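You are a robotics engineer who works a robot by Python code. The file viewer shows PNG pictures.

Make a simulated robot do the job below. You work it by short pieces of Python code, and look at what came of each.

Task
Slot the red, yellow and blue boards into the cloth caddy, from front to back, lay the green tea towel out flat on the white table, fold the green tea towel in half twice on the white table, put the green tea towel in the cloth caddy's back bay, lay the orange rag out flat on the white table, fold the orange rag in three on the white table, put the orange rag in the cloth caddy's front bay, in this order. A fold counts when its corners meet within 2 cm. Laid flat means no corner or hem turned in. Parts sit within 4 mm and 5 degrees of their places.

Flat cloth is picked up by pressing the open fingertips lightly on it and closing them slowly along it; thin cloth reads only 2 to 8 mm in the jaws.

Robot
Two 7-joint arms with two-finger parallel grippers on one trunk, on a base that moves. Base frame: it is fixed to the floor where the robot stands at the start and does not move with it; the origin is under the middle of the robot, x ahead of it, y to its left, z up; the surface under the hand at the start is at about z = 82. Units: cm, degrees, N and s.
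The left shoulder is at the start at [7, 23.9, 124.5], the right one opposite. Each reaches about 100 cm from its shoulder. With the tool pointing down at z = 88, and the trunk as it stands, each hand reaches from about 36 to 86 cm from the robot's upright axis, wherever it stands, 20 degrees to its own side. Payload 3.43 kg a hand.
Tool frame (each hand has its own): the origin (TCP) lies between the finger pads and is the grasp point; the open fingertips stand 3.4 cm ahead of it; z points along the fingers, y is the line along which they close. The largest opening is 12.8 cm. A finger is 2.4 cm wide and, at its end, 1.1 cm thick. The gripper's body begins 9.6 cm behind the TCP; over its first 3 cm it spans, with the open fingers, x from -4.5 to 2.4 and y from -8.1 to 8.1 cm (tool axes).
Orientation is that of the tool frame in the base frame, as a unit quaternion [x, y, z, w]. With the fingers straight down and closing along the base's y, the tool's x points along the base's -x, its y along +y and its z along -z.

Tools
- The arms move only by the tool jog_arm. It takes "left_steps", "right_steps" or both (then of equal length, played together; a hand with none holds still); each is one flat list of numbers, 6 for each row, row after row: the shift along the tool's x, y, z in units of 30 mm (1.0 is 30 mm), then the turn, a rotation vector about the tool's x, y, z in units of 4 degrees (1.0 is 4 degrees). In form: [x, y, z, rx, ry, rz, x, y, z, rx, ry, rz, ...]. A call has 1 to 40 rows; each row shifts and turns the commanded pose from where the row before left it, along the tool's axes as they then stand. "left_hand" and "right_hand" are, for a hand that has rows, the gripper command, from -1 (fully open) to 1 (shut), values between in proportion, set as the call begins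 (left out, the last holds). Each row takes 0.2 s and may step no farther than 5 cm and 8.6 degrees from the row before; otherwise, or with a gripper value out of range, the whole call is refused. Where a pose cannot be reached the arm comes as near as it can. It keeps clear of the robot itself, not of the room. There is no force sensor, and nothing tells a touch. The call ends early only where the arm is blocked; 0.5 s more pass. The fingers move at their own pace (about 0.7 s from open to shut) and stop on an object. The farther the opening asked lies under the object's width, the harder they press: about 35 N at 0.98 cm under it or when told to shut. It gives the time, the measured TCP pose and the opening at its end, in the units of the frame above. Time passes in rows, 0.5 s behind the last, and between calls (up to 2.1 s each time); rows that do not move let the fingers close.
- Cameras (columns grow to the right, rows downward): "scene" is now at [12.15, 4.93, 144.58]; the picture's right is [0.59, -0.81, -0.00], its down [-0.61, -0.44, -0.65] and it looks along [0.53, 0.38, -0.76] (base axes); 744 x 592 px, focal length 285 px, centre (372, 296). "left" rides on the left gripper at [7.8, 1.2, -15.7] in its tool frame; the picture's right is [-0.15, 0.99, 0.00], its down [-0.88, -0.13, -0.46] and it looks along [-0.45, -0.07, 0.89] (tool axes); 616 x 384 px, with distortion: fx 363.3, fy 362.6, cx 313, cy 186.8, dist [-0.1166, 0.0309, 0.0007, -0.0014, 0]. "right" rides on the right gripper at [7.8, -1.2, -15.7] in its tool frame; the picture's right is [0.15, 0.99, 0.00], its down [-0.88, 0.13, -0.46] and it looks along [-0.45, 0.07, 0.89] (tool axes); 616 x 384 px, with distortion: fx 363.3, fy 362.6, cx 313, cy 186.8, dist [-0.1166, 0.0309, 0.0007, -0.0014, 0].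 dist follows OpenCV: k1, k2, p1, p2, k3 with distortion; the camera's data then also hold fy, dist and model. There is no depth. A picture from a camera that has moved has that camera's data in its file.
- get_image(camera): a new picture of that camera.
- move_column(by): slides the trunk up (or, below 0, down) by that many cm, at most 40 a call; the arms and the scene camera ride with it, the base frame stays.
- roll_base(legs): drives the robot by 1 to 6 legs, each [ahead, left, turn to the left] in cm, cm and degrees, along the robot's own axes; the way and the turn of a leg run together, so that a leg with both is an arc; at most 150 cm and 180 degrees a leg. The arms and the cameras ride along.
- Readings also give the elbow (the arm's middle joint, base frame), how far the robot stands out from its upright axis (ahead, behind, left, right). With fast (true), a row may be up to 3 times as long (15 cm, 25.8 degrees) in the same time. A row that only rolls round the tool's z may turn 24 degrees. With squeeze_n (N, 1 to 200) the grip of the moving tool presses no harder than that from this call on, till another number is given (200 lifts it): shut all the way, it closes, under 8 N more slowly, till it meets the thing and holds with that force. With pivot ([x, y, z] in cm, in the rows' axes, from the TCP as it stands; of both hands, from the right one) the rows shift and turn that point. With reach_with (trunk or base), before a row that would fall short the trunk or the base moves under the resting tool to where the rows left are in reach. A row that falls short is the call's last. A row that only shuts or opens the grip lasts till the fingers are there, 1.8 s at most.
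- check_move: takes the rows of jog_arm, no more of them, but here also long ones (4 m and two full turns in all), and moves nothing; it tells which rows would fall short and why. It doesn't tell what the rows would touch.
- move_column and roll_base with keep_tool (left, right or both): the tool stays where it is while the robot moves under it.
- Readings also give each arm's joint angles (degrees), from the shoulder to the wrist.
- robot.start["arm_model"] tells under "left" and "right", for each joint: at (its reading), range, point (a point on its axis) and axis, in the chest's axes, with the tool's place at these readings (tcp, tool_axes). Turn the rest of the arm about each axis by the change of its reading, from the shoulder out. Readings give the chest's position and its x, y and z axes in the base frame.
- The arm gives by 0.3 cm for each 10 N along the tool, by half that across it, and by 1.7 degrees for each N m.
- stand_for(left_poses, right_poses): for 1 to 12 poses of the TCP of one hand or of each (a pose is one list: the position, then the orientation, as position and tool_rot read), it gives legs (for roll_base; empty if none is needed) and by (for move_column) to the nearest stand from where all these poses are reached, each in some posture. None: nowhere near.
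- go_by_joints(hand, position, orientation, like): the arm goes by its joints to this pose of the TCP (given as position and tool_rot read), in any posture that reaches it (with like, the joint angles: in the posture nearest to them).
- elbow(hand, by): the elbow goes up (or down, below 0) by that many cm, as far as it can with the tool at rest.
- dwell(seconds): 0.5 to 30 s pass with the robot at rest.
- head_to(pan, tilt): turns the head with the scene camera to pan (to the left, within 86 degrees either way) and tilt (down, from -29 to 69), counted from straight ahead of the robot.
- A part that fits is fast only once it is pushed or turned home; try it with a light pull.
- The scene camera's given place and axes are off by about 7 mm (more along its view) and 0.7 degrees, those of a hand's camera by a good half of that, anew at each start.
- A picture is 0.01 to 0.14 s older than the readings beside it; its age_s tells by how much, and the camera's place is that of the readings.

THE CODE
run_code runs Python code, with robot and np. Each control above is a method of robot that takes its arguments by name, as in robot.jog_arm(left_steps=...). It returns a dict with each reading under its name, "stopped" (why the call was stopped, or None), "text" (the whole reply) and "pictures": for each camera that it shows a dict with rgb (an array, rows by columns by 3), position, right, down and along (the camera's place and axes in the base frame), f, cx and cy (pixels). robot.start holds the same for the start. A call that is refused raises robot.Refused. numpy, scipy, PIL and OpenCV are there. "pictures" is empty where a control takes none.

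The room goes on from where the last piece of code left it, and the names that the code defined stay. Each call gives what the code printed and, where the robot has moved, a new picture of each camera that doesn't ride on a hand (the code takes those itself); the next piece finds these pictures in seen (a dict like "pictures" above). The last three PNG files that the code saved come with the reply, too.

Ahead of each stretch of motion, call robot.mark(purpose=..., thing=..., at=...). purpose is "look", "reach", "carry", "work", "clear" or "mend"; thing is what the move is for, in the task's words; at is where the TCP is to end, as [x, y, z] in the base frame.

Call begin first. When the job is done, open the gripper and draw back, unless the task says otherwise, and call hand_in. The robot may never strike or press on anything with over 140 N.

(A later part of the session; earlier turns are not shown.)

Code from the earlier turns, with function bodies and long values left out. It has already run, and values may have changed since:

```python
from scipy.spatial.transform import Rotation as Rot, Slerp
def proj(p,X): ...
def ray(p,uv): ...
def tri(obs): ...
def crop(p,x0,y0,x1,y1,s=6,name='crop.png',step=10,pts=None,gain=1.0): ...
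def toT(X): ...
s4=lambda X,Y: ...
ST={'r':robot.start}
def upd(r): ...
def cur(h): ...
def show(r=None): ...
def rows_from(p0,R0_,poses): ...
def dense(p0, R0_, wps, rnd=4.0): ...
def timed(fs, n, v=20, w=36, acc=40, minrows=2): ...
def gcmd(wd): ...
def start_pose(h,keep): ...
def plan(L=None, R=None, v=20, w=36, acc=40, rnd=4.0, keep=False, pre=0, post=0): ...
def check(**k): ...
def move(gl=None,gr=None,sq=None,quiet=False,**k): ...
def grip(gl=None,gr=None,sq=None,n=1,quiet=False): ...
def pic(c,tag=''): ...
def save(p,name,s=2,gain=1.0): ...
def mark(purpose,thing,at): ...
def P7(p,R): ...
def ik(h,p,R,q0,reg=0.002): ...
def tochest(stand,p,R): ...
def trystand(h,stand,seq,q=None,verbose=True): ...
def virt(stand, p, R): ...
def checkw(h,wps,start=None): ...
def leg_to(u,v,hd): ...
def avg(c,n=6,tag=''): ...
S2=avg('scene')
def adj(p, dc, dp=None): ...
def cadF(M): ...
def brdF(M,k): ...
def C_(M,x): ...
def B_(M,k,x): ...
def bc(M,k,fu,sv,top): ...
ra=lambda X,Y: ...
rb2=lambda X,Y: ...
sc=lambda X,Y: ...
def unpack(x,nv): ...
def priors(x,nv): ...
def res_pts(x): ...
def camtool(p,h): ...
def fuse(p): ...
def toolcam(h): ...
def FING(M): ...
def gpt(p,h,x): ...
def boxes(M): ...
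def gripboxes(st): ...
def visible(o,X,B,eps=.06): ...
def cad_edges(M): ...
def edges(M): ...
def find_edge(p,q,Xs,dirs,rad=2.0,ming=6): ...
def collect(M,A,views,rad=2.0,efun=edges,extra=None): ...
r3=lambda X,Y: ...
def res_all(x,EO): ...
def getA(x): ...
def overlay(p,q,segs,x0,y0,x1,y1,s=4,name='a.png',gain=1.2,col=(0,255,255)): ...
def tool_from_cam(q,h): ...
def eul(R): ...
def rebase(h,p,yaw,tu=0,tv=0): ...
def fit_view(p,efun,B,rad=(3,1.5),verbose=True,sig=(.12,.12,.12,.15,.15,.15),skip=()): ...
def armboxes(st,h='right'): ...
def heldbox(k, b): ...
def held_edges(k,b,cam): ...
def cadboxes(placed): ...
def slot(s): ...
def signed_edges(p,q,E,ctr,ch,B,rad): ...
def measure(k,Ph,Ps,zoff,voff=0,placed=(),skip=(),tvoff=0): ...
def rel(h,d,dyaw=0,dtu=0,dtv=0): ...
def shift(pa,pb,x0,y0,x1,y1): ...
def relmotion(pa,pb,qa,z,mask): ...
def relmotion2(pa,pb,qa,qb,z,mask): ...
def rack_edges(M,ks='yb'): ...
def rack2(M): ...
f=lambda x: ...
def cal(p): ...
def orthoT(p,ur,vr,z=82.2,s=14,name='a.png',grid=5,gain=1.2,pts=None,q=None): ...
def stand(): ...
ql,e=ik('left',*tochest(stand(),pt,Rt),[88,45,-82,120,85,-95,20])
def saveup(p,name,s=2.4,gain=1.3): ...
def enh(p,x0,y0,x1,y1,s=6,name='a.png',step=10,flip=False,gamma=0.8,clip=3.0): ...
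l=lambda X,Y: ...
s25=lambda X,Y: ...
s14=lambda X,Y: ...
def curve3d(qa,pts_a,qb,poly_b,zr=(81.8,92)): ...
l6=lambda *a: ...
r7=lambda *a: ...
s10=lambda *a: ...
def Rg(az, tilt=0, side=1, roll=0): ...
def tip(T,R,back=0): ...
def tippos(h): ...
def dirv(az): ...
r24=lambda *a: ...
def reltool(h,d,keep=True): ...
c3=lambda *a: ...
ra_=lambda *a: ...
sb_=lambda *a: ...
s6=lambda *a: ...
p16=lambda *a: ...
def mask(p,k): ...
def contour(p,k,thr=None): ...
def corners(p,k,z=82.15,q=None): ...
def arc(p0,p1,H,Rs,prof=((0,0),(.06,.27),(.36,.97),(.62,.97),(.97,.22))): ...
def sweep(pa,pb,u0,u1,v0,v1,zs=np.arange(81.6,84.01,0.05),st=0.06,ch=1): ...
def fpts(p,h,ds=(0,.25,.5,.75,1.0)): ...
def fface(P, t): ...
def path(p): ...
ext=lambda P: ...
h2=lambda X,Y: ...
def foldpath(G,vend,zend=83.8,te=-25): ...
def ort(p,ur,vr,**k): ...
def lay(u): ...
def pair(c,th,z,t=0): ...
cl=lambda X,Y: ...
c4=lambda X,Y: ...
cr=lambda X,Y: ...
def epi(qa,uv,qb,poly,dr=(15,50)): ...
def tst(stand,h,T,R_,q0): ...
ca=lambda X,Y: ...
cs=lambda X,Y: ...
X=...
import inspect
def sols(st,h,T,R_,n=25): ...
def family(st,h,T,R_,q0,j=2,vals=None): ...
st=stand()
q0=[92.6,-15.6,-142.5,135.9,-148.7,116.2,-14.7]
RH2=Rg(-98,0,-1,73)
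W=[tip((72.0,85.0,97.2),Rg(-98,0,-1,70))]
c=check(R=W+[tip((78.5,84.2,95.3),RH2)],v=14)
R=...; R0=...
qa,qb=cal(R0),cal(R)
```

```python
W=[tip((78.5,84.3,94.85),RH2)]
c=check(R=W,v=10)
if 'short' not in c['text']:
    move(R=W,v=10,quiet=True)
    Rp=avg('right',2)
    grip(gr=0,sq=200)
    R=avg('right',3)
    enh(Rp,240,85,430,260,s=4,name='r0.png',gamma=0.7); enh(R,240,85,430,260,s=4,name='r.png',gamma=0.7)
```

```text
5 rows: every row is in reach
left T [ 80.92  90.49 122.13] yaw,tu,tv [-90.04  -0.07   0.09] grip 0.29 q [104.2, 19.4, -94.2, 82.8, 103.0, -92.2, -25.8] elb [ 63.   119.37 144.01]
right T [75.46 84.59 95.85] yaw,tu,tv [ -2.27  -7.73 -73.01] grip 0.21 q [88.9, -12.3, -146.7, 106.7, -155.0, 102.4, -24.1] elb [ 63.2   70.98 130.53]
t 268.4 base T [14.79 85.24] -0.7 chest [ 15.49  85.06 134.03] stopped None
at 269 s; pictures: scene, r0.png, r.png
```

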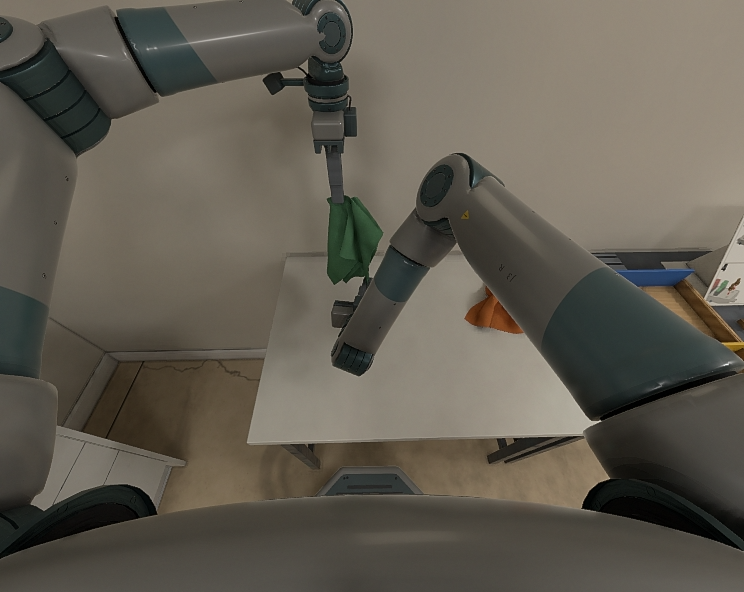

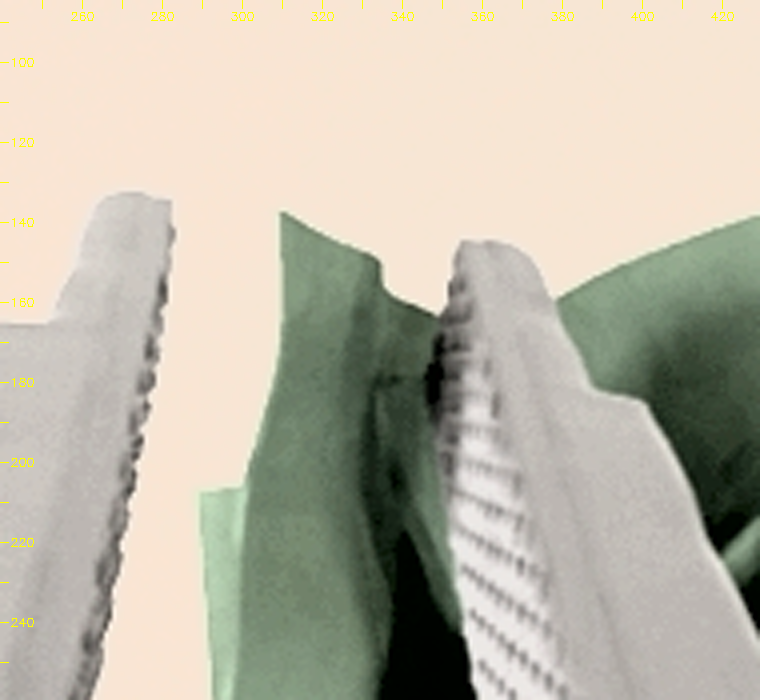

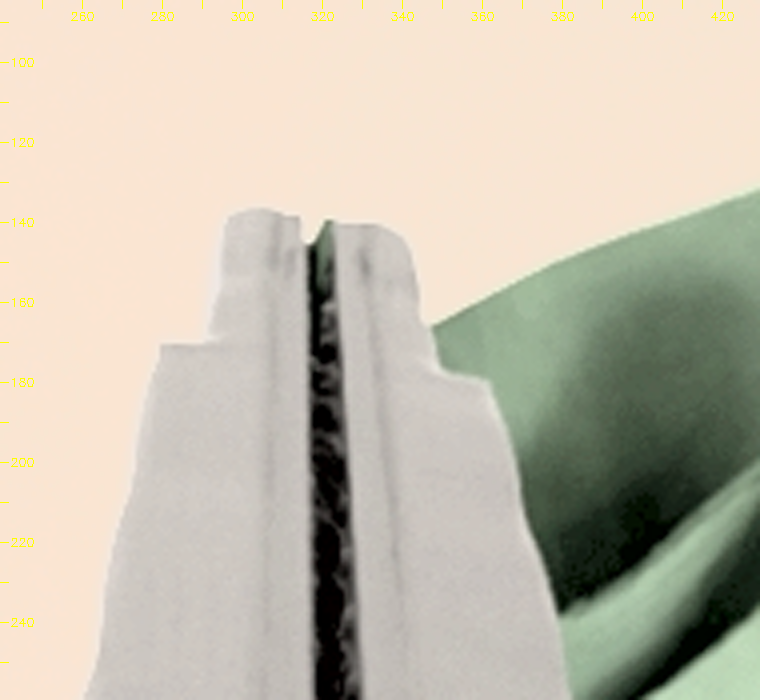

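```python
st=stand(); q0=ST['r']['right_joint angles']
def sim(st,h,wps,q0,n=8,p0=None,R0_=None,pr=True):
    # follow tip waypoints with own IK, by continuity
    q=np.array(q0,float); worst=0
    if p0 is None: p0=tippos(h); R0_=cur(h)[1]
    from scipy.spatial.transform import Slerp
    for T,R_ in wps:
        sl=Slerp([0,1],Rot.from_matrix([R0_,R_])); e_=0
        for s in np.linspace(0,1,n+1)[1:]:
            p,Rr=tip(np.array(p0)*(1-s)+np.array(T,float)*s,sl(s).as_matrix()); pc,Rc=tochest(st,p,Rr); q,e=ik(h,pc,Rc,q); e_=max(e_,e)
        if pr: print('  ',h,np.round(T,1),q.round(0).astype(int).tolist(),round(e_,2))
        worst=max(worst,e_); p0,R0_=T,R_
    return q,worst
for az,tl,ro in ((0,30,-20),(0,45,-20),(-20,40,-20),(-30,30,-30),(0,20,0)):
    print(az,tl,ro)
    sim(st,'right',[((72,76,108),Rg(-70,10,-1,40)),((68,76,126),Rg(az,tl,-1,ro))],q0)
```

```text
0 30 -20
   right [ 72  76 108] [125, 10, -145, 137, -145, 56, -55] 0.0
   right [ 68  76 126] [150, 1, -131, 122, -73, 61, -170] 0.0
0 45 -20
   right [ 72  76 108] [125, 10, -145, 137, -145, 56, -55] 0.0
   right [ 68  76 126] [162, -13, -140, 131, -87, 46, -145] 0.0
-20 40 -20
   right [ 72  76 108] [125, 10, -145, 137, -145, 56, -55] 0.0
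   right [ 68  76 126] [151, -9, -133, 117, -68, 68, -151] 0.0
-30 30 -30
   right [ 72  76 108] [125, 10, -145, 137, -145, 56, -55] 0.0
   right [ 68  76 126] [139, -7, -131, 99, -56, 88, -159] 0.0
0 20 0
   right [ 72  76 108] [125, 10, -145, 137, -145, 56, -55] 0.0
   right [ 68  76 126] [106, 28, -79, 124, -90, 101, -170] 1.71
at 269 s; pictures: none, as the robot has not moved
```

```python
st=stand(); q0=ST['r']['right_joint angles']
WR=[((73,79,108),Rg(0,25,1,0)),((73,79,124),Rg(-90,0,1,35)),((74,81,127),Rg(-90,0,1,45))]
q,_=sim(st,'right',WR,q0)
st2=(8,90.5,0,140)
q,_=sim(st2,'right',[((62,68,118),Rg(0,10,-1,-20)),((60,68,113),Rg(0,10,-1,-20)),((44,68,97),Rg(0,10,-1,-20)),((52,68,93),Rg(0,-15,-1,-20)),((59,68,84),Rg(0,-35,-1,-20))],q,p0=(68,86,133),R0_=WR[-1][1])
print('left'); q0=ST['r']['left_joint angles']
st3=(st[0],st[1],st[2],146)
for nm,Rl in (('from +v, cam under',Rg(0,0,1,-75)),('from +v, cam top',Rg(0,0,-1,-75)),('from robot, cam under',Rg(-90,0,-1,75)),('diag, cam under',Rg(-135,0,-1,75)),('diag, cam top',Rg(-135,0,1,75))):
    print(nm,toT(Rl[:,2]).round(2),toT(Rl[:,0]).round(2))
    sim(st3,'left',[((70,90,93),Rl)],q0,p0=(80.9,90.5,130.8),R0_=Rg(0),n=12)
```

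```text
right [ 73  79 108] [92, 25, -96, 122, -115, 88, 8] 0.0
   right [ 73  79 124] [96, 24, -75, 125, -111, 106, 94] 0.0
   right [ 74  81 127] [98, 21, -77, 128, -119, 108, 98] 0.0
   right [ 62  68 118] [89, 36, -84, 120, -100, 113, 170] 0.85
   right [ 60  68 113] [81, 38, -82, 123, -106, 113, 170] 1.47
   right [44 68 97] [41, 44, -73, 142, -137, 113, 170] 4.01
   right [52 68 93] [56, 33, -81, 109, -111, 112, 162] 3.48
   right [59 68 84] [56, 18, -85, 61, -107, 109, 130] 0.0
left
from +v, cam under [-0.   -0.97 -0.26] [-0.    0.26 -0.97]
   left [70 90 93] [31, 34, -60, 70, 135, -55, -108] 0.0
from +v, cam top [-0.   -0.97 -0.26] [-0.   -0.26  0.97]
   left [70 90 93] [44, 37, -86, 70, 162, -47, 57] 0.0
from robot, cam under [ 0.97  0.   -0.26] [-0.26  0.   -0.97]
   left [70 90 93] [31, 22, -98, 101, -47, -88, 104] 0.0
diag, cam under [ 0.68 -0.68 -0.26] [-0.18  0.18 -0.97]
   left [70 90 93] [5, 34, -48, 100, -1, -4, 28] 0.0
diag, cam top [ 0.68 -0.68 -0.26] [ 0.18 -0.18  0.97]
   left [70 90 93] [66, 28, -145, 100, -62, -64, -40] 0.0
at 269 s; pictures: none, as the robot has not moved
```

```python
def slay(h,lean,yaw):
    v=68 if h=='right' else 113; sg=-1 if h=='right' else 1
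    f=lambda t:Rg(yaw,t,sg,sg*lean)
    return [((63,v,116),f(0)),((45,v,97),f(-10)),((52,v,93),f(-20)),((59,v,84),f(-32))]
qs=[106,43,-110,117,-83,77,161]
for st2 in ((8,90.5,0,140),(3,90.5,0,140),(3,90.5,0,130),(3,86,0,135),(3,86,-10,135),(3,94,10,135)):
  for lean,yaw in ((0,0),(15,0),(15,15),(25,15)):
    W=slay('right',lean,yaw)
    p,Rr=tip(*W[0]); pc,Rc=tochest(st2,p,Rr); q,e=ik('right',pc,Rc,qs)
    q2,w=sim(st2,'right',W[1:],q,n=4,p0=W[0][0],R0_=W[0][1],pr=False)
    print(st2,lean,yaw,q.round(0).astype(int).tolist(),round(e,2),q2.round(0).astype(int).tolist(),round(w,2))
```

```text
(8, 90.5, 0, 140) 0 0 [107, 44, -109, 113, -81, 79, 156] 0.0 [60, 28, -89, 68, -89, 93, 129] 0.01
(8, 90.5, 0, 140) 15 0 [109, 34, -114, 111, -83, 87, 163] 0.0 [80, 13, -137, 66, -62, 75, 129] 2.75
(8, 90.5, 0, 140) 15 15 [110, 35, -113, 115, -87, 86, 151] 0.0 [65, 20, -103, 71, -98, 97, 127] 0.0
(8, 90.5, 0, 140) 25 15 [111, 29, -117, 115, -90, 91, 157] 0.0 [62, 17, -100, 71, -108, 105, 129] 0.87
(3, 90.5, 0, 140) 0 0 [106, 40, -109, 103, -80, 80, 149] 0.0 [71, 20, -112, 52, -69, 84, 118] 0.0
(3, 90.5, 0, 140) 15 0 [108, 31, -114, 101, -83, 88, 156] 0.0 [60, 15, -86, 50, -104, 103, 123] 0.01
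(3, 90.5, 0, 140) 15 15 [108, 33, -113, 105, -87, 86, 144] 0.0 [73, 12, -121, 56, -82, 88, 117] 0.0
(3, 90.5, 0, 140) 25 15 [110, 27, -117, 106, -90, 90, 150] 0.0 [68, 10, -111, 57, -98, 97, 121] 0.0
(3, 90.5, 0, 130) 0 0 [113, 40, -104, 99, -72, 88, 147] 0.0 [80, 26, -112, 67, -67, 88, 126] 0.0
(3, 90.5, 0, 130) 15 0 [116, 31, -110, 98, -76, 95, 152] 0.0 [90, 12, -139, 65, -55, 81, 124] 0.09
(3, 90.5, 0, 130) 15 15 [116, 33, -109, 102, -79, 93, 140] 0.0 [83, 17, -120, 70, -78, 93, 123] 0.0
(3, 90.5, 0, 130) 25 15 [117, 28, -112, 104, -83, 97, 144] 0.0 [92, 4, -144, 72, -65, 81, 123] 0.08
(3, 86, 0, 135) 0 0 [109, 35, -106, 101, -75, 83, 152] 0.0 [83, 15, -132, 59, -50, 76, 120] 0.04
(3, 86, 0, 135) 15 0 [111, 26, -111, 98, -78, 91, 157] 0.0 [84, 6, -138, 56, -54, 81, 124] 0.96
(3, 86, 0, 135) 15 15 [112, 28, -110, 102, -82, 89, 145] 0.0 [75, 11, -114, 61, -84, 94, 123] 0.0
(3, 86, 0, 135) 25 15 [113, 22, -114, 103, -84, 94, 150] 0.0 [68, 9, -101, 61, -103, 107, 125] 0.58
(3, 86, -10, 135) 0 0 [107, 22, -103, 91, -75, 83, 147] 0.0 [73, 3, -111, 42, -69, 91, 118] 0.0
(3, 86, -10, 135) 15 0 [109, 13, -108, 89, -78, 91, 151] 0.0 [77, -8, -134, 37, -59, 91, 116] 0.0
(3, 86, -10, 135) 15 15 [110, 15, -108, 93, -81, 89, 139] 0.0 [75, -6, -120, 45, -80, 95, 112] 0.0
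(3, 86, -10, 135) 25 15 [111, 9, -111, 93, -84, 93, 144] 0.0 [75, -10, -125, 45, -84, 96, 115] 0.0
(3, 94, 10, 135) 0 0 [113, 59, -109, 110, -78, 87, 148] 0.0 [77, 41, -116, 72, -68, 80, 124] 0.0
(3, 94, 10, 135) 15 0 [115, 50, -115, 110, -82, 94, 156] 0.0 [55, 36, -73, 72, -104, 110, 131] 0.37
(3, 94, 10, 135) 15 15 [116, 51, -114, 113, -86, 93, 143] 0.0 [80, 32, -122, 77, -82, 86, 125] 0.0
(3, 94, 10, 135) 25 15 [117, 45, -118, 115, -89, 97, 149] 0.0 [65, 33, -97, 79, -105, 106, 128] 0.03
at 269 s; pictures: none, as the robot has not moved
```

```python
W1=[tip((73,79,108),Rg(0,25,1,0)),tip((72.5,78.5,122),Rg(-55,10,1,20))]
c=check(R=W1,v=22,w=39)
if 'short' not in c['text']:
    mark('mend','green tea towel',(72,80,130))
    move(R=W1,v=22,w=39)
    W2=[tip((74,81,127),Rg(-90,0,1,45))]; WL=[tip((80.9,93,119.5),Rg(0)),tip((77,108,116),Rg(0,0,1,-15))]
    c=check(R=W2+W2,L=WL,v=20,w=39)
    if 'short' not in c['text']:
        grip(gl=3.6,quiet=True)
        move(R=[tip((73.3,79.8,125),Rg(-72,5,1,33))]+W2,L=WL,v=20,w=39)
        print(ST['r']['trunk travel left (down, up)'])
```

```text
22 rows: every row is in reach
left T [ 81.01  90.35 122.15] yaw,tu,tv [-90.04  -0.07   0.09] grip 0.29 q [104.2, 19.4, -94.1, 82.8, 103.1, -92.2, -25.8] elb [ 63.   119.37 144.01]
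right T [ 71.19  78.34 125.1 ] yaw,tu,tv [-143.94    3.52  -21.93] grip 0.21 q [99.4, 27.1, -78.9, 118.8, -97.4, 96.0, 53.0] elb [ 60.2   43.73 140.87]
t 274.0 base T [14.79 85.24] -0.7 chest [ 15.58  84.97 133.92] stopped None
12 rows: every row is in reach
left T [ 77.17 108.86 119.33] yaw,tu,tv [-89.91 -14.88  -0.38] grip 3.59 q [98.4, 49.5, -89.5, 99.2, 105.4, -84.0, -38.8] elb [ 52.86 138.63 138.73]
right T [ 71.76  80.88 129.59] yaw,tu,tv [-179.9     0.28  -44.6 ] grip 0.21 q [107.6, 21.9, -86.4, 127.8, -114.6, 98.8, 102.2] elb [ 60.2   47.42 146.79]
t 279.3 base T [14.79 85.24] -0.7 chest [ 15.53  85.18 134.14] stopped None
[-82.2, 11.8]
at 279 s; pictures: scene
```

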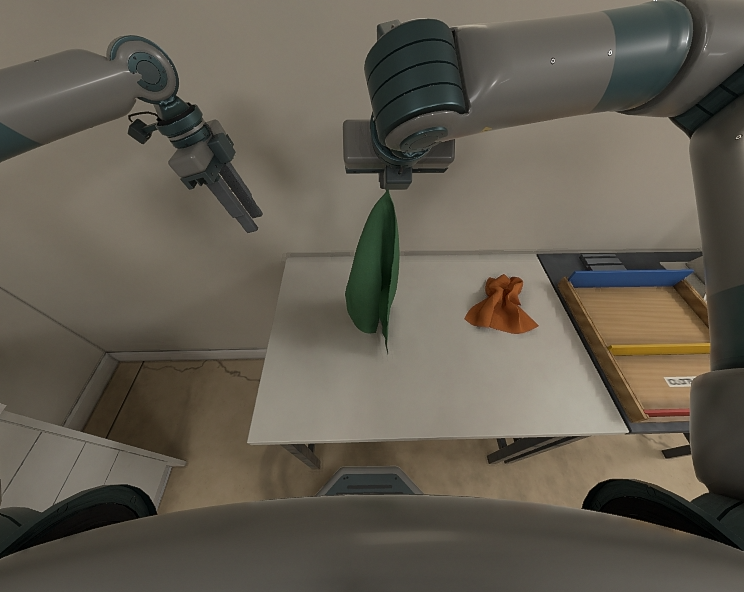

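```python
S0=avg('scene',2); L0=avg('left',2)
upd(robot.move_column(by=11)); show()
S=avg('scene',3); L=avg('left',3); R=avg('right',2)
crop(S0,320,175,440,370,s=4,name='s0.png',gain=1.6); crop(S,320,175,440,370,s=5,name='s.png',gain=1.6); save(L,'l.png',2,1.2)
```

```text
left T [ 77.35 108.83 130.14] yaw,tu,tv [-89.92 -14.79  -0.31] grip 3.59 q [98.4, 49.5, -89.9, 99.3, 105.3, -83.7, -38.9] elb [ 52.99 138.8  149.75]
right T [ 71.67  80.96 140.45] yaw,tu,tv [-179.9     0.28  -44.6 ] grip 0.21 q [107.3, 21.7, -86.4, 128.0, -114.8, 99.0, 102.5] elb [ 60.31  47.7  157.74]
t 281.9 base T [14.79 85.24] -0.7 chest [ 15.66  85.21 145.17] stopped None
at 284 s; pictures: scene, s0.png, s.png, l.png
```

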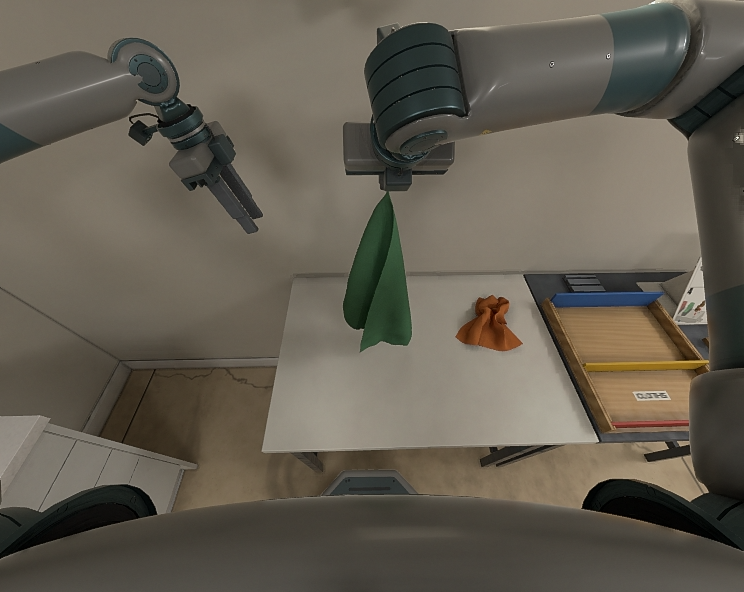

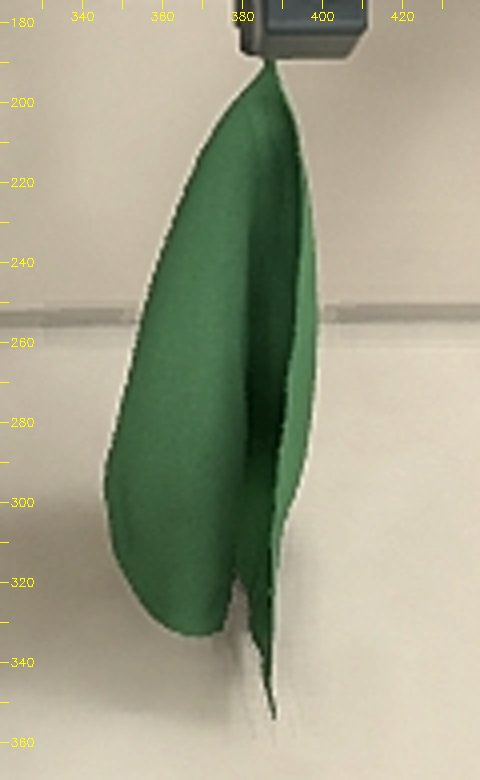

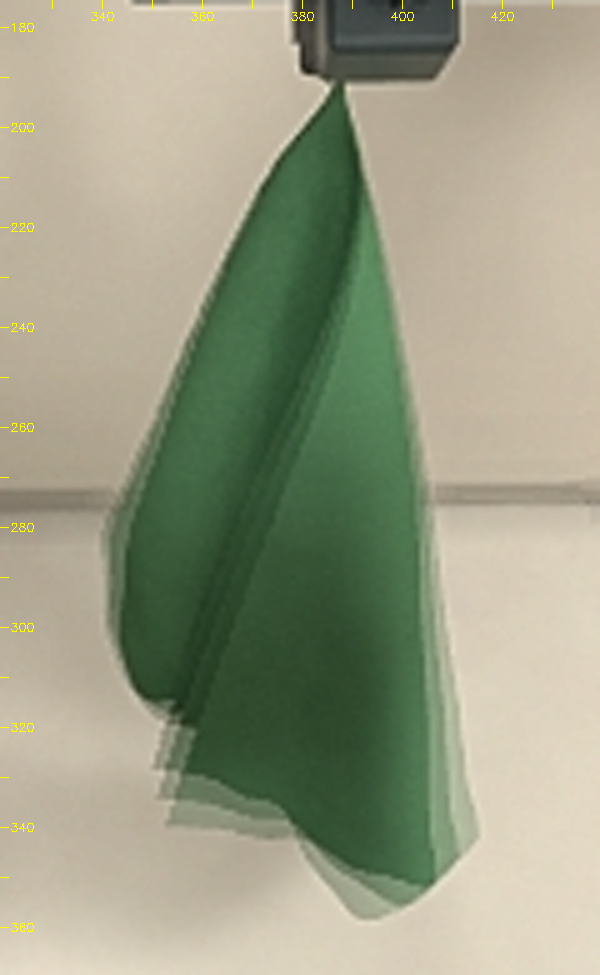

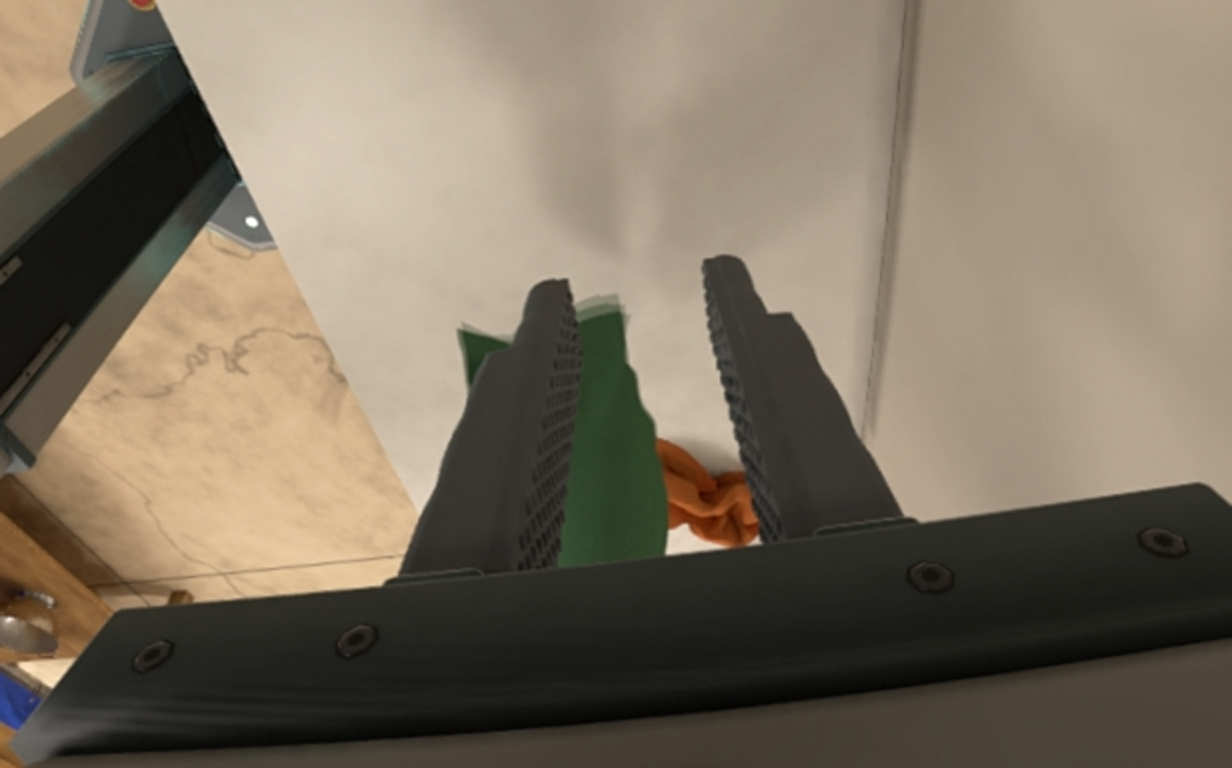

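```python
pp=[robot.get_image(camera='scene') for i in range(1)]
S=avg('scene',3); L=avg('left',3)
crop(S,320,175,440,370,s=5,name='s.png',gain=1.6); crop(L,200,120,400,300,s=5,name='l.png',gain=1.5)
```

```text
at 287 s; pictures: s.png, l.png
```

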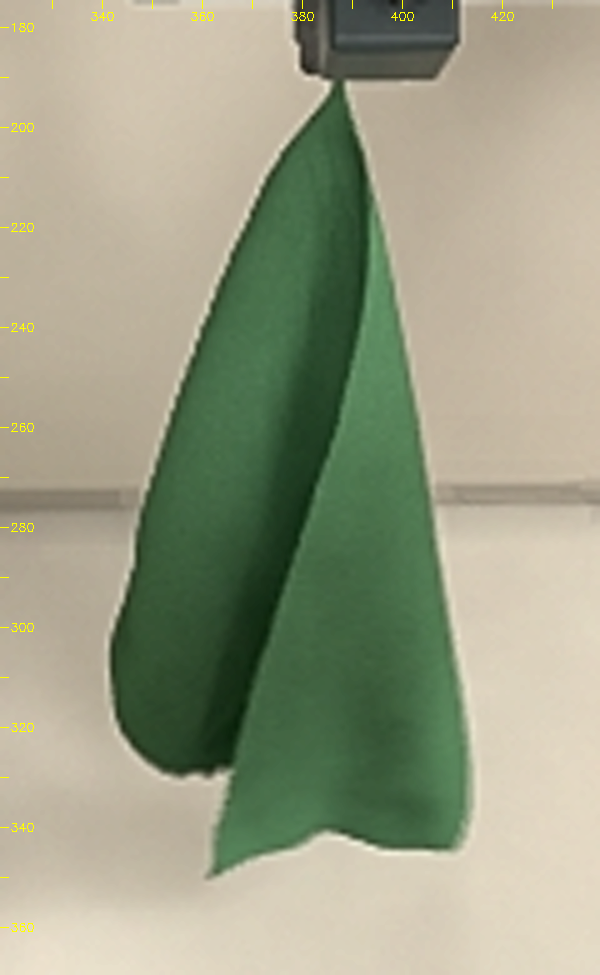

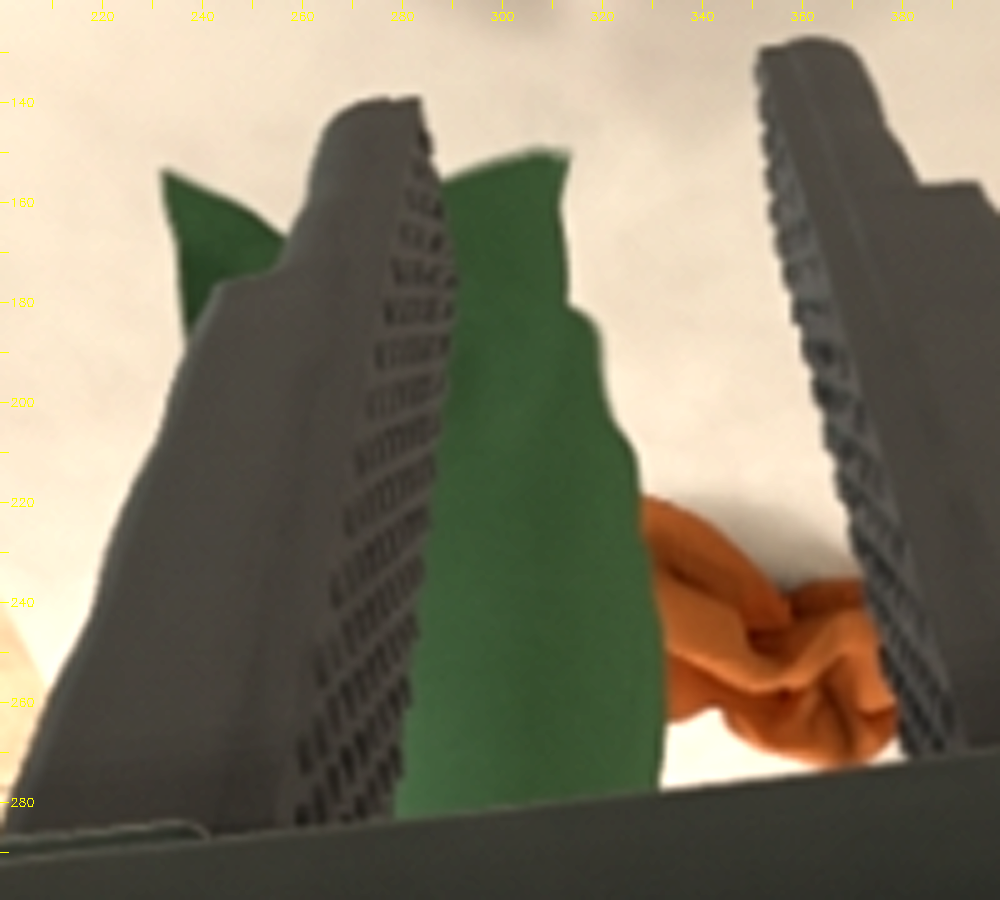

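```python
qs,ql=cal(S),cal(L)
X,e=tri([(qs,(360.8,350.0)),(ql,(231.8,153.3))]); print(toT(X),e, np.linalg.norm(toT(X)-tippos('right')))
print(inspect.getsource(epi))
for uv in ((385,340.5),(372,345),(366,328),(375,290)):
    print(uv,epi(qs,uv,ql,[(232,153.3),(246,160),(256,167),(270,178)] if uv[1]>335 else [(232,153.3),(235,170),(237,190),(245,240),(255,290)]))
S2=avg('scene',2); L2=avg('left',2)
crop(S2,320,175,440,370,s=5,name='s.png',gain=1.6); crop(L2,200,120,400,300,s=5,name='l.png',gain=1.5)
```

```text
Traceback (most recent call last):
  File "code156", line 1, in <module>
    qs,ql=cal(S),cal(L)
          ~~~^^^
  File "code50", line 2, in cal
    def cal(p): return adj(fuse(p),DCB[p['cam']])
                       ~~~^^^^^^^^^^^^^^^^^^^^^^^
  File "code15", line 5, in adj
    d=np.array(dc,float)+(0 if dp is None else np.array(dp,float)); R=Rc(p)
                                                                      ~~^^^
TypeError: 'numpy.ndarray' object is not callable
at 287 s; pictures: none, as the robot has not moved
```

```python
import linecache,re
defs={}
for k,vv in list(linecache.cache.items()):
    if k.startswith('code') and len(vv)>2:
        for ln in vv[2]:
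            m=re.match(r'def (\w+)\(',ln) or re.match(r'(\w+)=lambda',ln)
            if m: defs[m.group(1)]=(k,ln.strip()[:200])
for n,(k,ln) in defs.items():
    if not callable(globals().get(n)): print('LOST',n,k,ln)
print(list(defs))
```

```text
LOST Rc code2 def Rc(p):
LOST r2 code6 r2=lambda X,Y:(R0,cp(X,Y,0,150,5)); s2=lambda X,Y:(S0,cp(X,Y,60,180,6)); s3=lambda X,Y:(S0,cp(X,Y,520,300,4))
['Kd', 'Rc', 'proj', 'ray', 'onz', 'tri', 'crop', 'ortho', 'cp', 'sb', 'la', 'sz', 'toT', 'toW', 'r2', 'fk', 'pose', 's4', 'upd', 'cur', 'Rdown', 'show', 'rows_from', 'dense', 'timed', 'gcmd', 'start_pose', 'plan', 'check', 'move', 'grip', 'pic', 'save', 'mark', 'P7', 'ik', 'tochest', 'trystand', 'virt', 'checkw', 'leg_to', 'avg', 'adj', 'cadF', 'brdF', 'C_', 'B_', 'bc', 'ra', 'unpack', 'priors', 'res_pts', 'camtool', 'fuse', 'toolcam', 'FING', 'gpt', 'boxes', 'gripboxes', 'visible', 'cad_edges', 'edges', 'find_edge', 'collect', 'r3', 'res_all', 'getA', 'overlay', 'tool_from_cam', 'eul', 'rebase', 'fit_view', 'armboxes', 'heldbox', 'held_edges', 'cadboxes', 'measure', 'slot', 'signed_edges', 'rel', 'shift', 'relmotion', 'relmotion2', 'rack_edges', 'rack2', 'cal', 'orthoT', 'stand', 'saveup', 'enh', 'l', 'curve3d', 'l6', 'Rg', 'tip', 'tippos', 'dirv', 'r24', 'reltool', 'ra_', 'mask', 'contour', 'corners', 'arc', 'path', 'cs', 'cl', 'cr', 'sweep', 'fpts', 'fface', 'ext', 'h2', 'foldpath', 'ort', 'lay', 'pair', 'c4', 'ca', 'epi', 'tst', 'sols', 'family', 'sim', 'slay']
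at 287 s; pictures: none, as the robot has not moved
```

```python
src=linecache.cache['code2'][2]; i=[n for n,ln in enumerate(src) if ln.startswith('def Rc(')][0]; j=i+1
while src[j].startswith(' '): j+=1
print(''.join(src[i:j])); exec(''.join(src[i:j]))
qs,ql=cal(S),cal(L)
X,e=tri([(qs,(360.8,350.0)),(ql,(231.8,153.3))]); print(toT(X),e, np.linalg.norm(toT(X)-tippos('right')))
for uv in ((385,340.5),(372,345),(366,328),(375,290)):
    print(uv,epi(qs,uv,ql,[(232,153.3),(246,160),(256,167),(270,178)] if uv[1]>335 else [(232,153.3),(235,170),(237,190),(245,240),(255,290)]))
S2=avg('scene',2); L2=avg('left',2)
crop(S2,320,175,440,370,s=5,name='s.png',gain=1.6); crop(L2,200,120,400,300,s=5,name='l.png',gain=1.5)
```

```text
[62.52 86.74 95.74] [0.52, 0.52] 44.2341947568914
(385, 340.5) [ 51.62  81.67 121.83 197.78]
(372, 345) [ 51.03  83.93 121.41 193.98]
(366, 328) [ 53.61  84.91 122.82 120.53]
(375, 290) [ 59.02  83.22 126.59  98.47]
at 290 s; pictures: s.png, l.png
```

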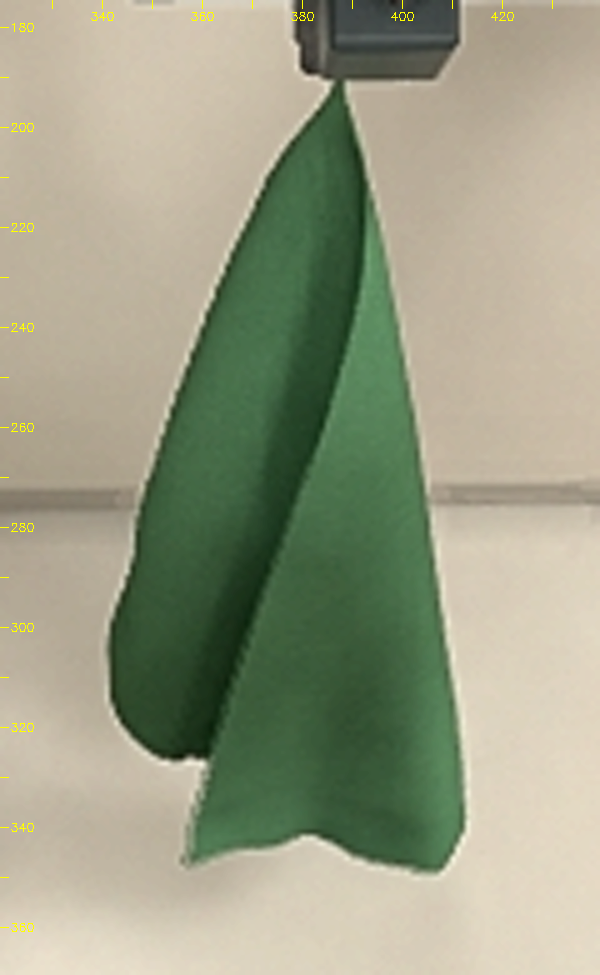

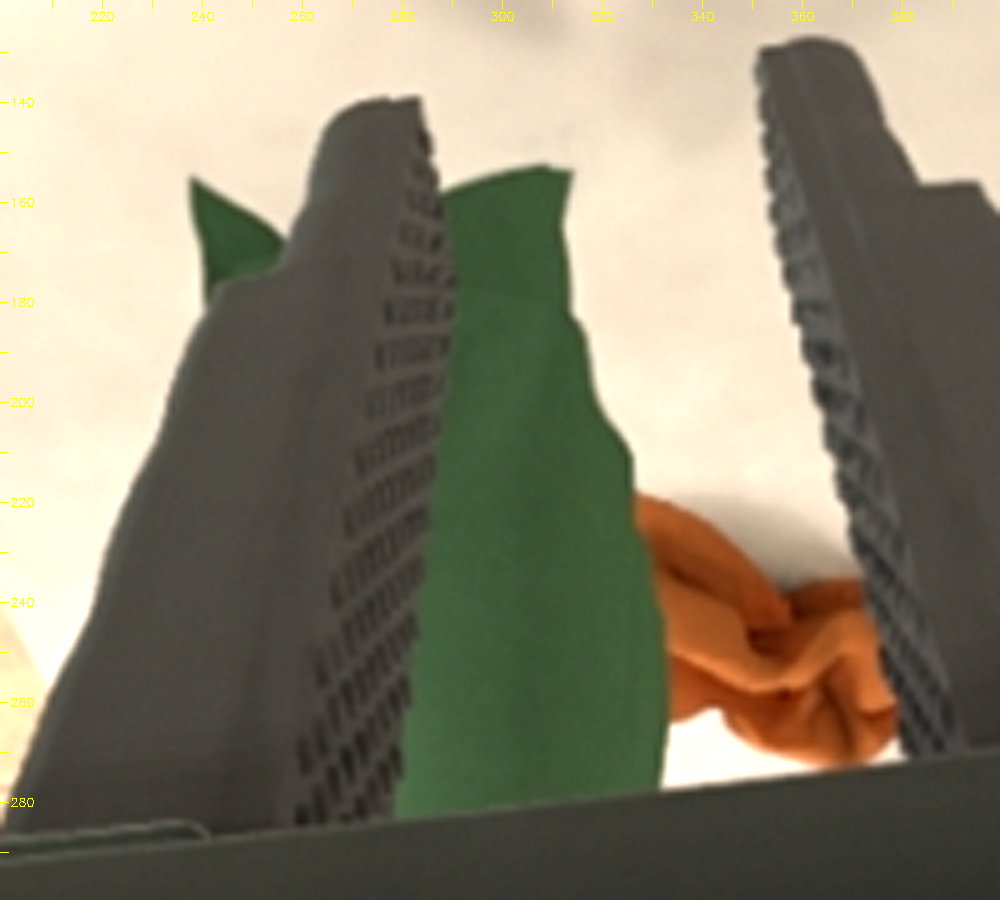

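```python
qs,ql=cal(S2),cal(L2)
X,e=tri([(qs,(356.5,347.5)),(ql,(237.5,154.8))]); print(toT(X),e, np.linalg.norm(toT(X)-tippos('right')))
for uv in ((380,341),(368,344)): print(uv,epi(qs,uv,ql,[(237.5,154.8),(248,160),(256,167),(268,180)],dr=(60,100)))
print(epi(qs,(361,330),ql,[(237.5,154.8),(240,170),(241,182),(247,240)],dr=(60,100)))
RL=Rg(12,0,1,-72); print(toT(RL[:,2]).round(2),toT(RL[:,0]).round(2))
c2=np.array([63.0,87.3,96.4]); d=toT(RL[:,2])
W=[tip(c2-d*14+np.array([0,0,5]),Rg(10,0,1,-60)),tip(c2-d*8,RL)]
c=check(L=W+[tip(c2+d*2.5,RL)],v=24,w=39)
if 'short' not in c['text']:
    mark('mend','green tea towel',c2-d*1)
    move(L=W,gl=5.0,v=24,w=39)
    S=avg('scene',1); L=avg('left',1)
    crop(S,290,280,440,380,s=6,name='s.png',gain=1.6); save(L,'l.png',2,1.3)
```

```text
[63.3  87.45 96.62] [0.08, 0.08] 43.29287551000174
(380, 341) [66.01 81.02 94.81  0.14]
(368, 344) [64.83 84.39 95.43  0.05]
[ 64.43  86.13 103.72   0.07]
[ 0.2  -0.93 -0.31] [-0.06  0.3  -0.95]
14 rows: every row is in reach
left T [ 60.55  97.79 100.01] yaw,tu,tv [-55.58 -68.59 -32.44] grip 5.02 q [25.9, 56.3, -68.9, 106.6, 142.4, -23.5, -104.2] elb [ 35.47 142.65 122.44]
right T [ 71.76  81.03 140.49] yaw,tu,tv [179.89  -0.08 -44.84] grip 0.21 q [107.2, 21.7, -86.6, 127.9, -115.2, 99.2, 102.6] elb [ 60.43  47.7  157.49]
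t 292.9 base T [14.79 85.24] -0.7 chest [ 15.51  85.24 145.35] stopped None
at 294 s; pictures: scene, s.png, l.png
```

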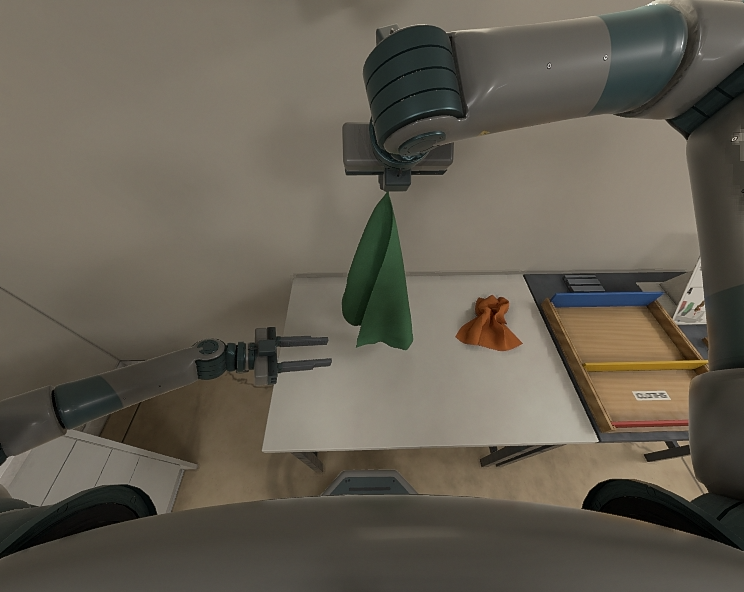

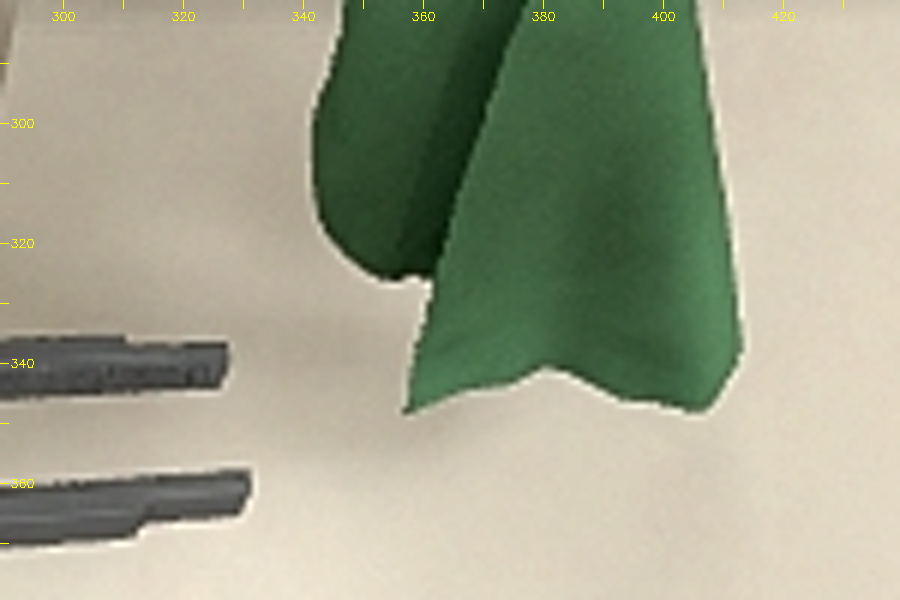

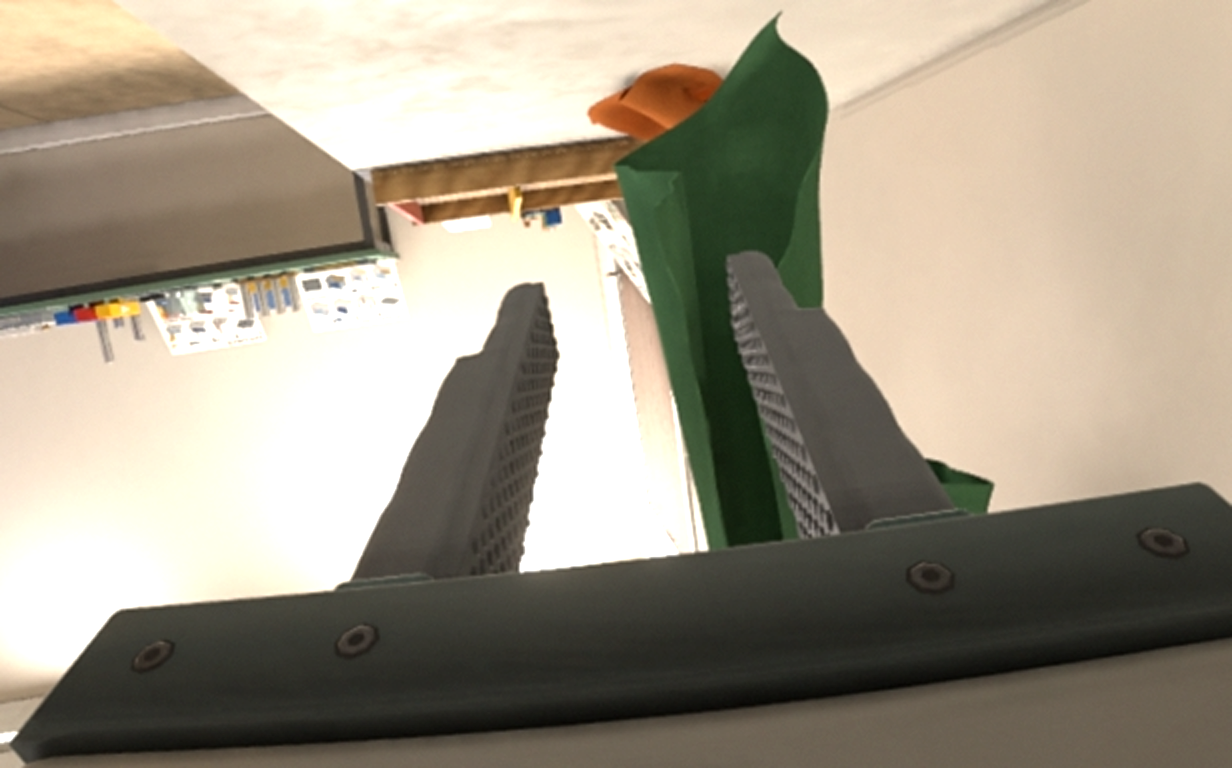

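```python
S=avg('scene',2); L=avg('left',2)
enh(L,290,60,400,200,s=7,name='l.png',gamma=0.6); crop(S,345,320,420,360,s=12,name='s.png',gain=1.6)
qs,ql=cal(S),cal(L)
r=ray(qs,np.array([(356.5,348.3)]))[0]
for z in (94,95,96,97): 
    X=qs['position']+r*(z-qs['position'][2])/r[2]; print(toT(X).round(2),proj(ql,X[None]).round(1))
```

```text
[64.29 87.61 94.  ] [[333.1  79. ]]
[63.78 87.57 95.  ] [[328.3  93.2]]
[63.27 87.54 96.  ] [[323.4 107.4]]
[62.77 87.5  97.  ] [[318.6 121.5]]
at 294 s; pictures: l.png, s.png
```

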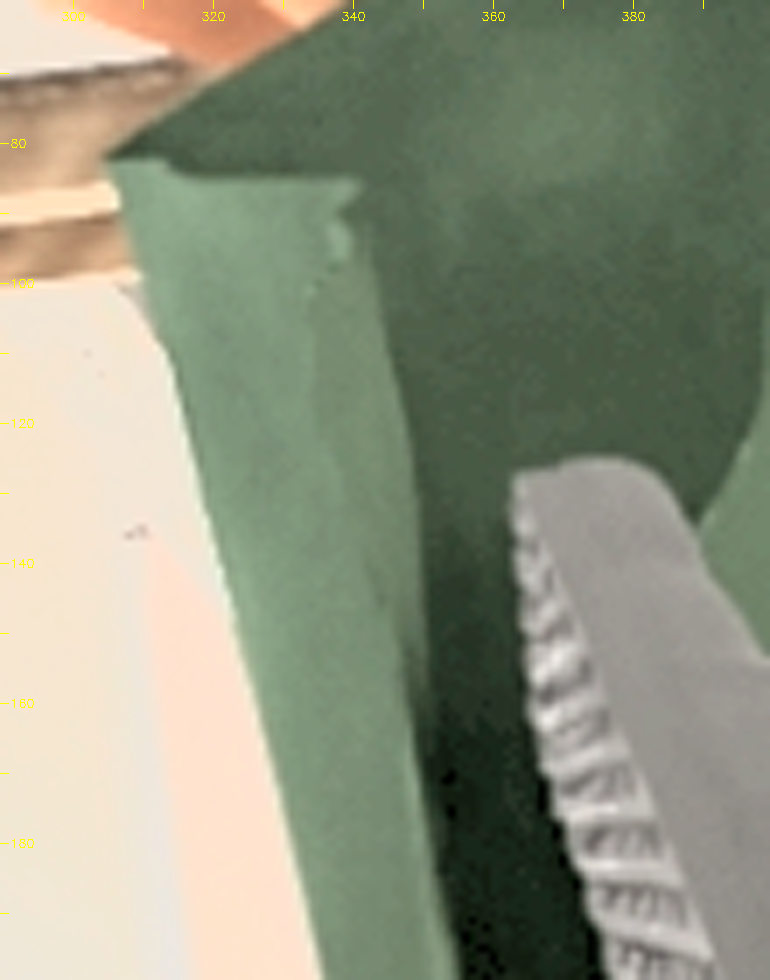

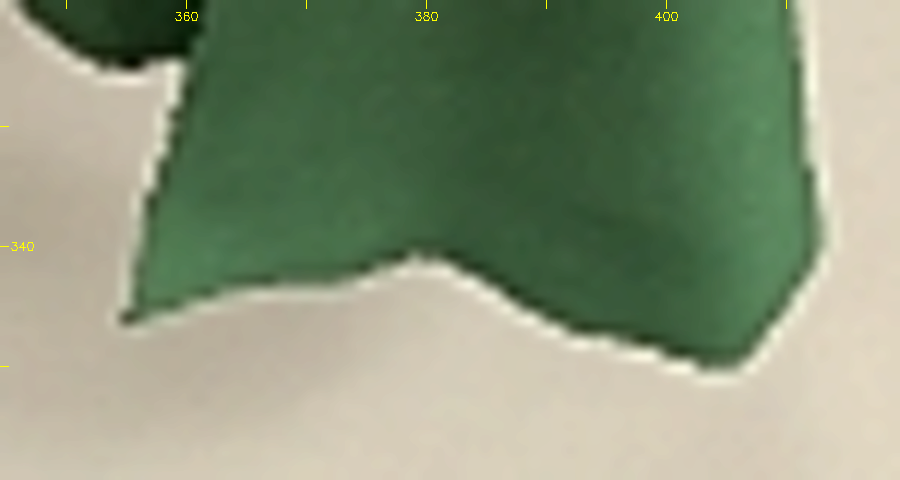

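```python
X,e=tri([(qs,(354.7,346.3)),(ql,(333,101))]); c2=toT(X); print(c2,e)
print(epi(qs,(357,336),ql,[(333,101),(336,122),(342,142),(347,165),(350,185)],dr=(60,100)))
print(epi(qs,(364,343.5),ql,[(333,101),(338,95),(337,90),(341,85)],dr=(60,100)),epi(qs,(380,341),ql,[(333,101),(338,95),(337,90),(341,85)],dr=(60,100)))
```

```text
[64.   88.03 95.67] [0.05, 0.05]
[ 64.55  87.26 100.43   0.28]
[65.13 85.5  95.11  1.51] [66.47 80.98 93.86  0.09]
at 294 s; pictures: none, as the robot has not moved
```

```python
RL=Rg(17,0,1,-76); d=toT(RL[:,2]); G=np.array([64.8,85.35,96.3])
W=[tip(G-d*5,RL),tip(G,RL)]
c=check(L=W,v=12)
if 'short' not in c['text']:
    move(L=W,v=12,quiet=True)
    Lp=avg('left',1)
    grip(gl=0,sq=200)
    L=avg('left',2); S=avg('scene',2)
    enh(Lp,250,70,400,230,s=4,name='l0.png',gamma=0.7); enh(L,250,70,400,230,s=4,name='l.png',gamma=0.7); crop(S,300,310,420,380,s=8,name='s.png',gain=1.6)
```

```text
6 rows: every row is in reach
left T [63.78 88.56 97.18] yaw,tu,tv [-38.68 -68.09 -49.18] grip 0.21 q [23.9, 42.8, -67.2, 100.6, 136.6, -16.1, -101.4] elb [ 37.73 135.47 115.04]
right T [ 71.71  80.96 140.51] yaw,tu,tv [179.89  -0.08 -44.84] grip 0.21 q [107.4, 21.6, -86.5, 127.8, -115.0, 99.2, 102.5] elb [ 60.19  47.55 157.81]
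t 296.2 base T [14.79 85.24] -0.7 chest [ 15.5   85.08 145.09] stopped None
at 296 s; pictures: scene, l0.png, l.png, s.png
```

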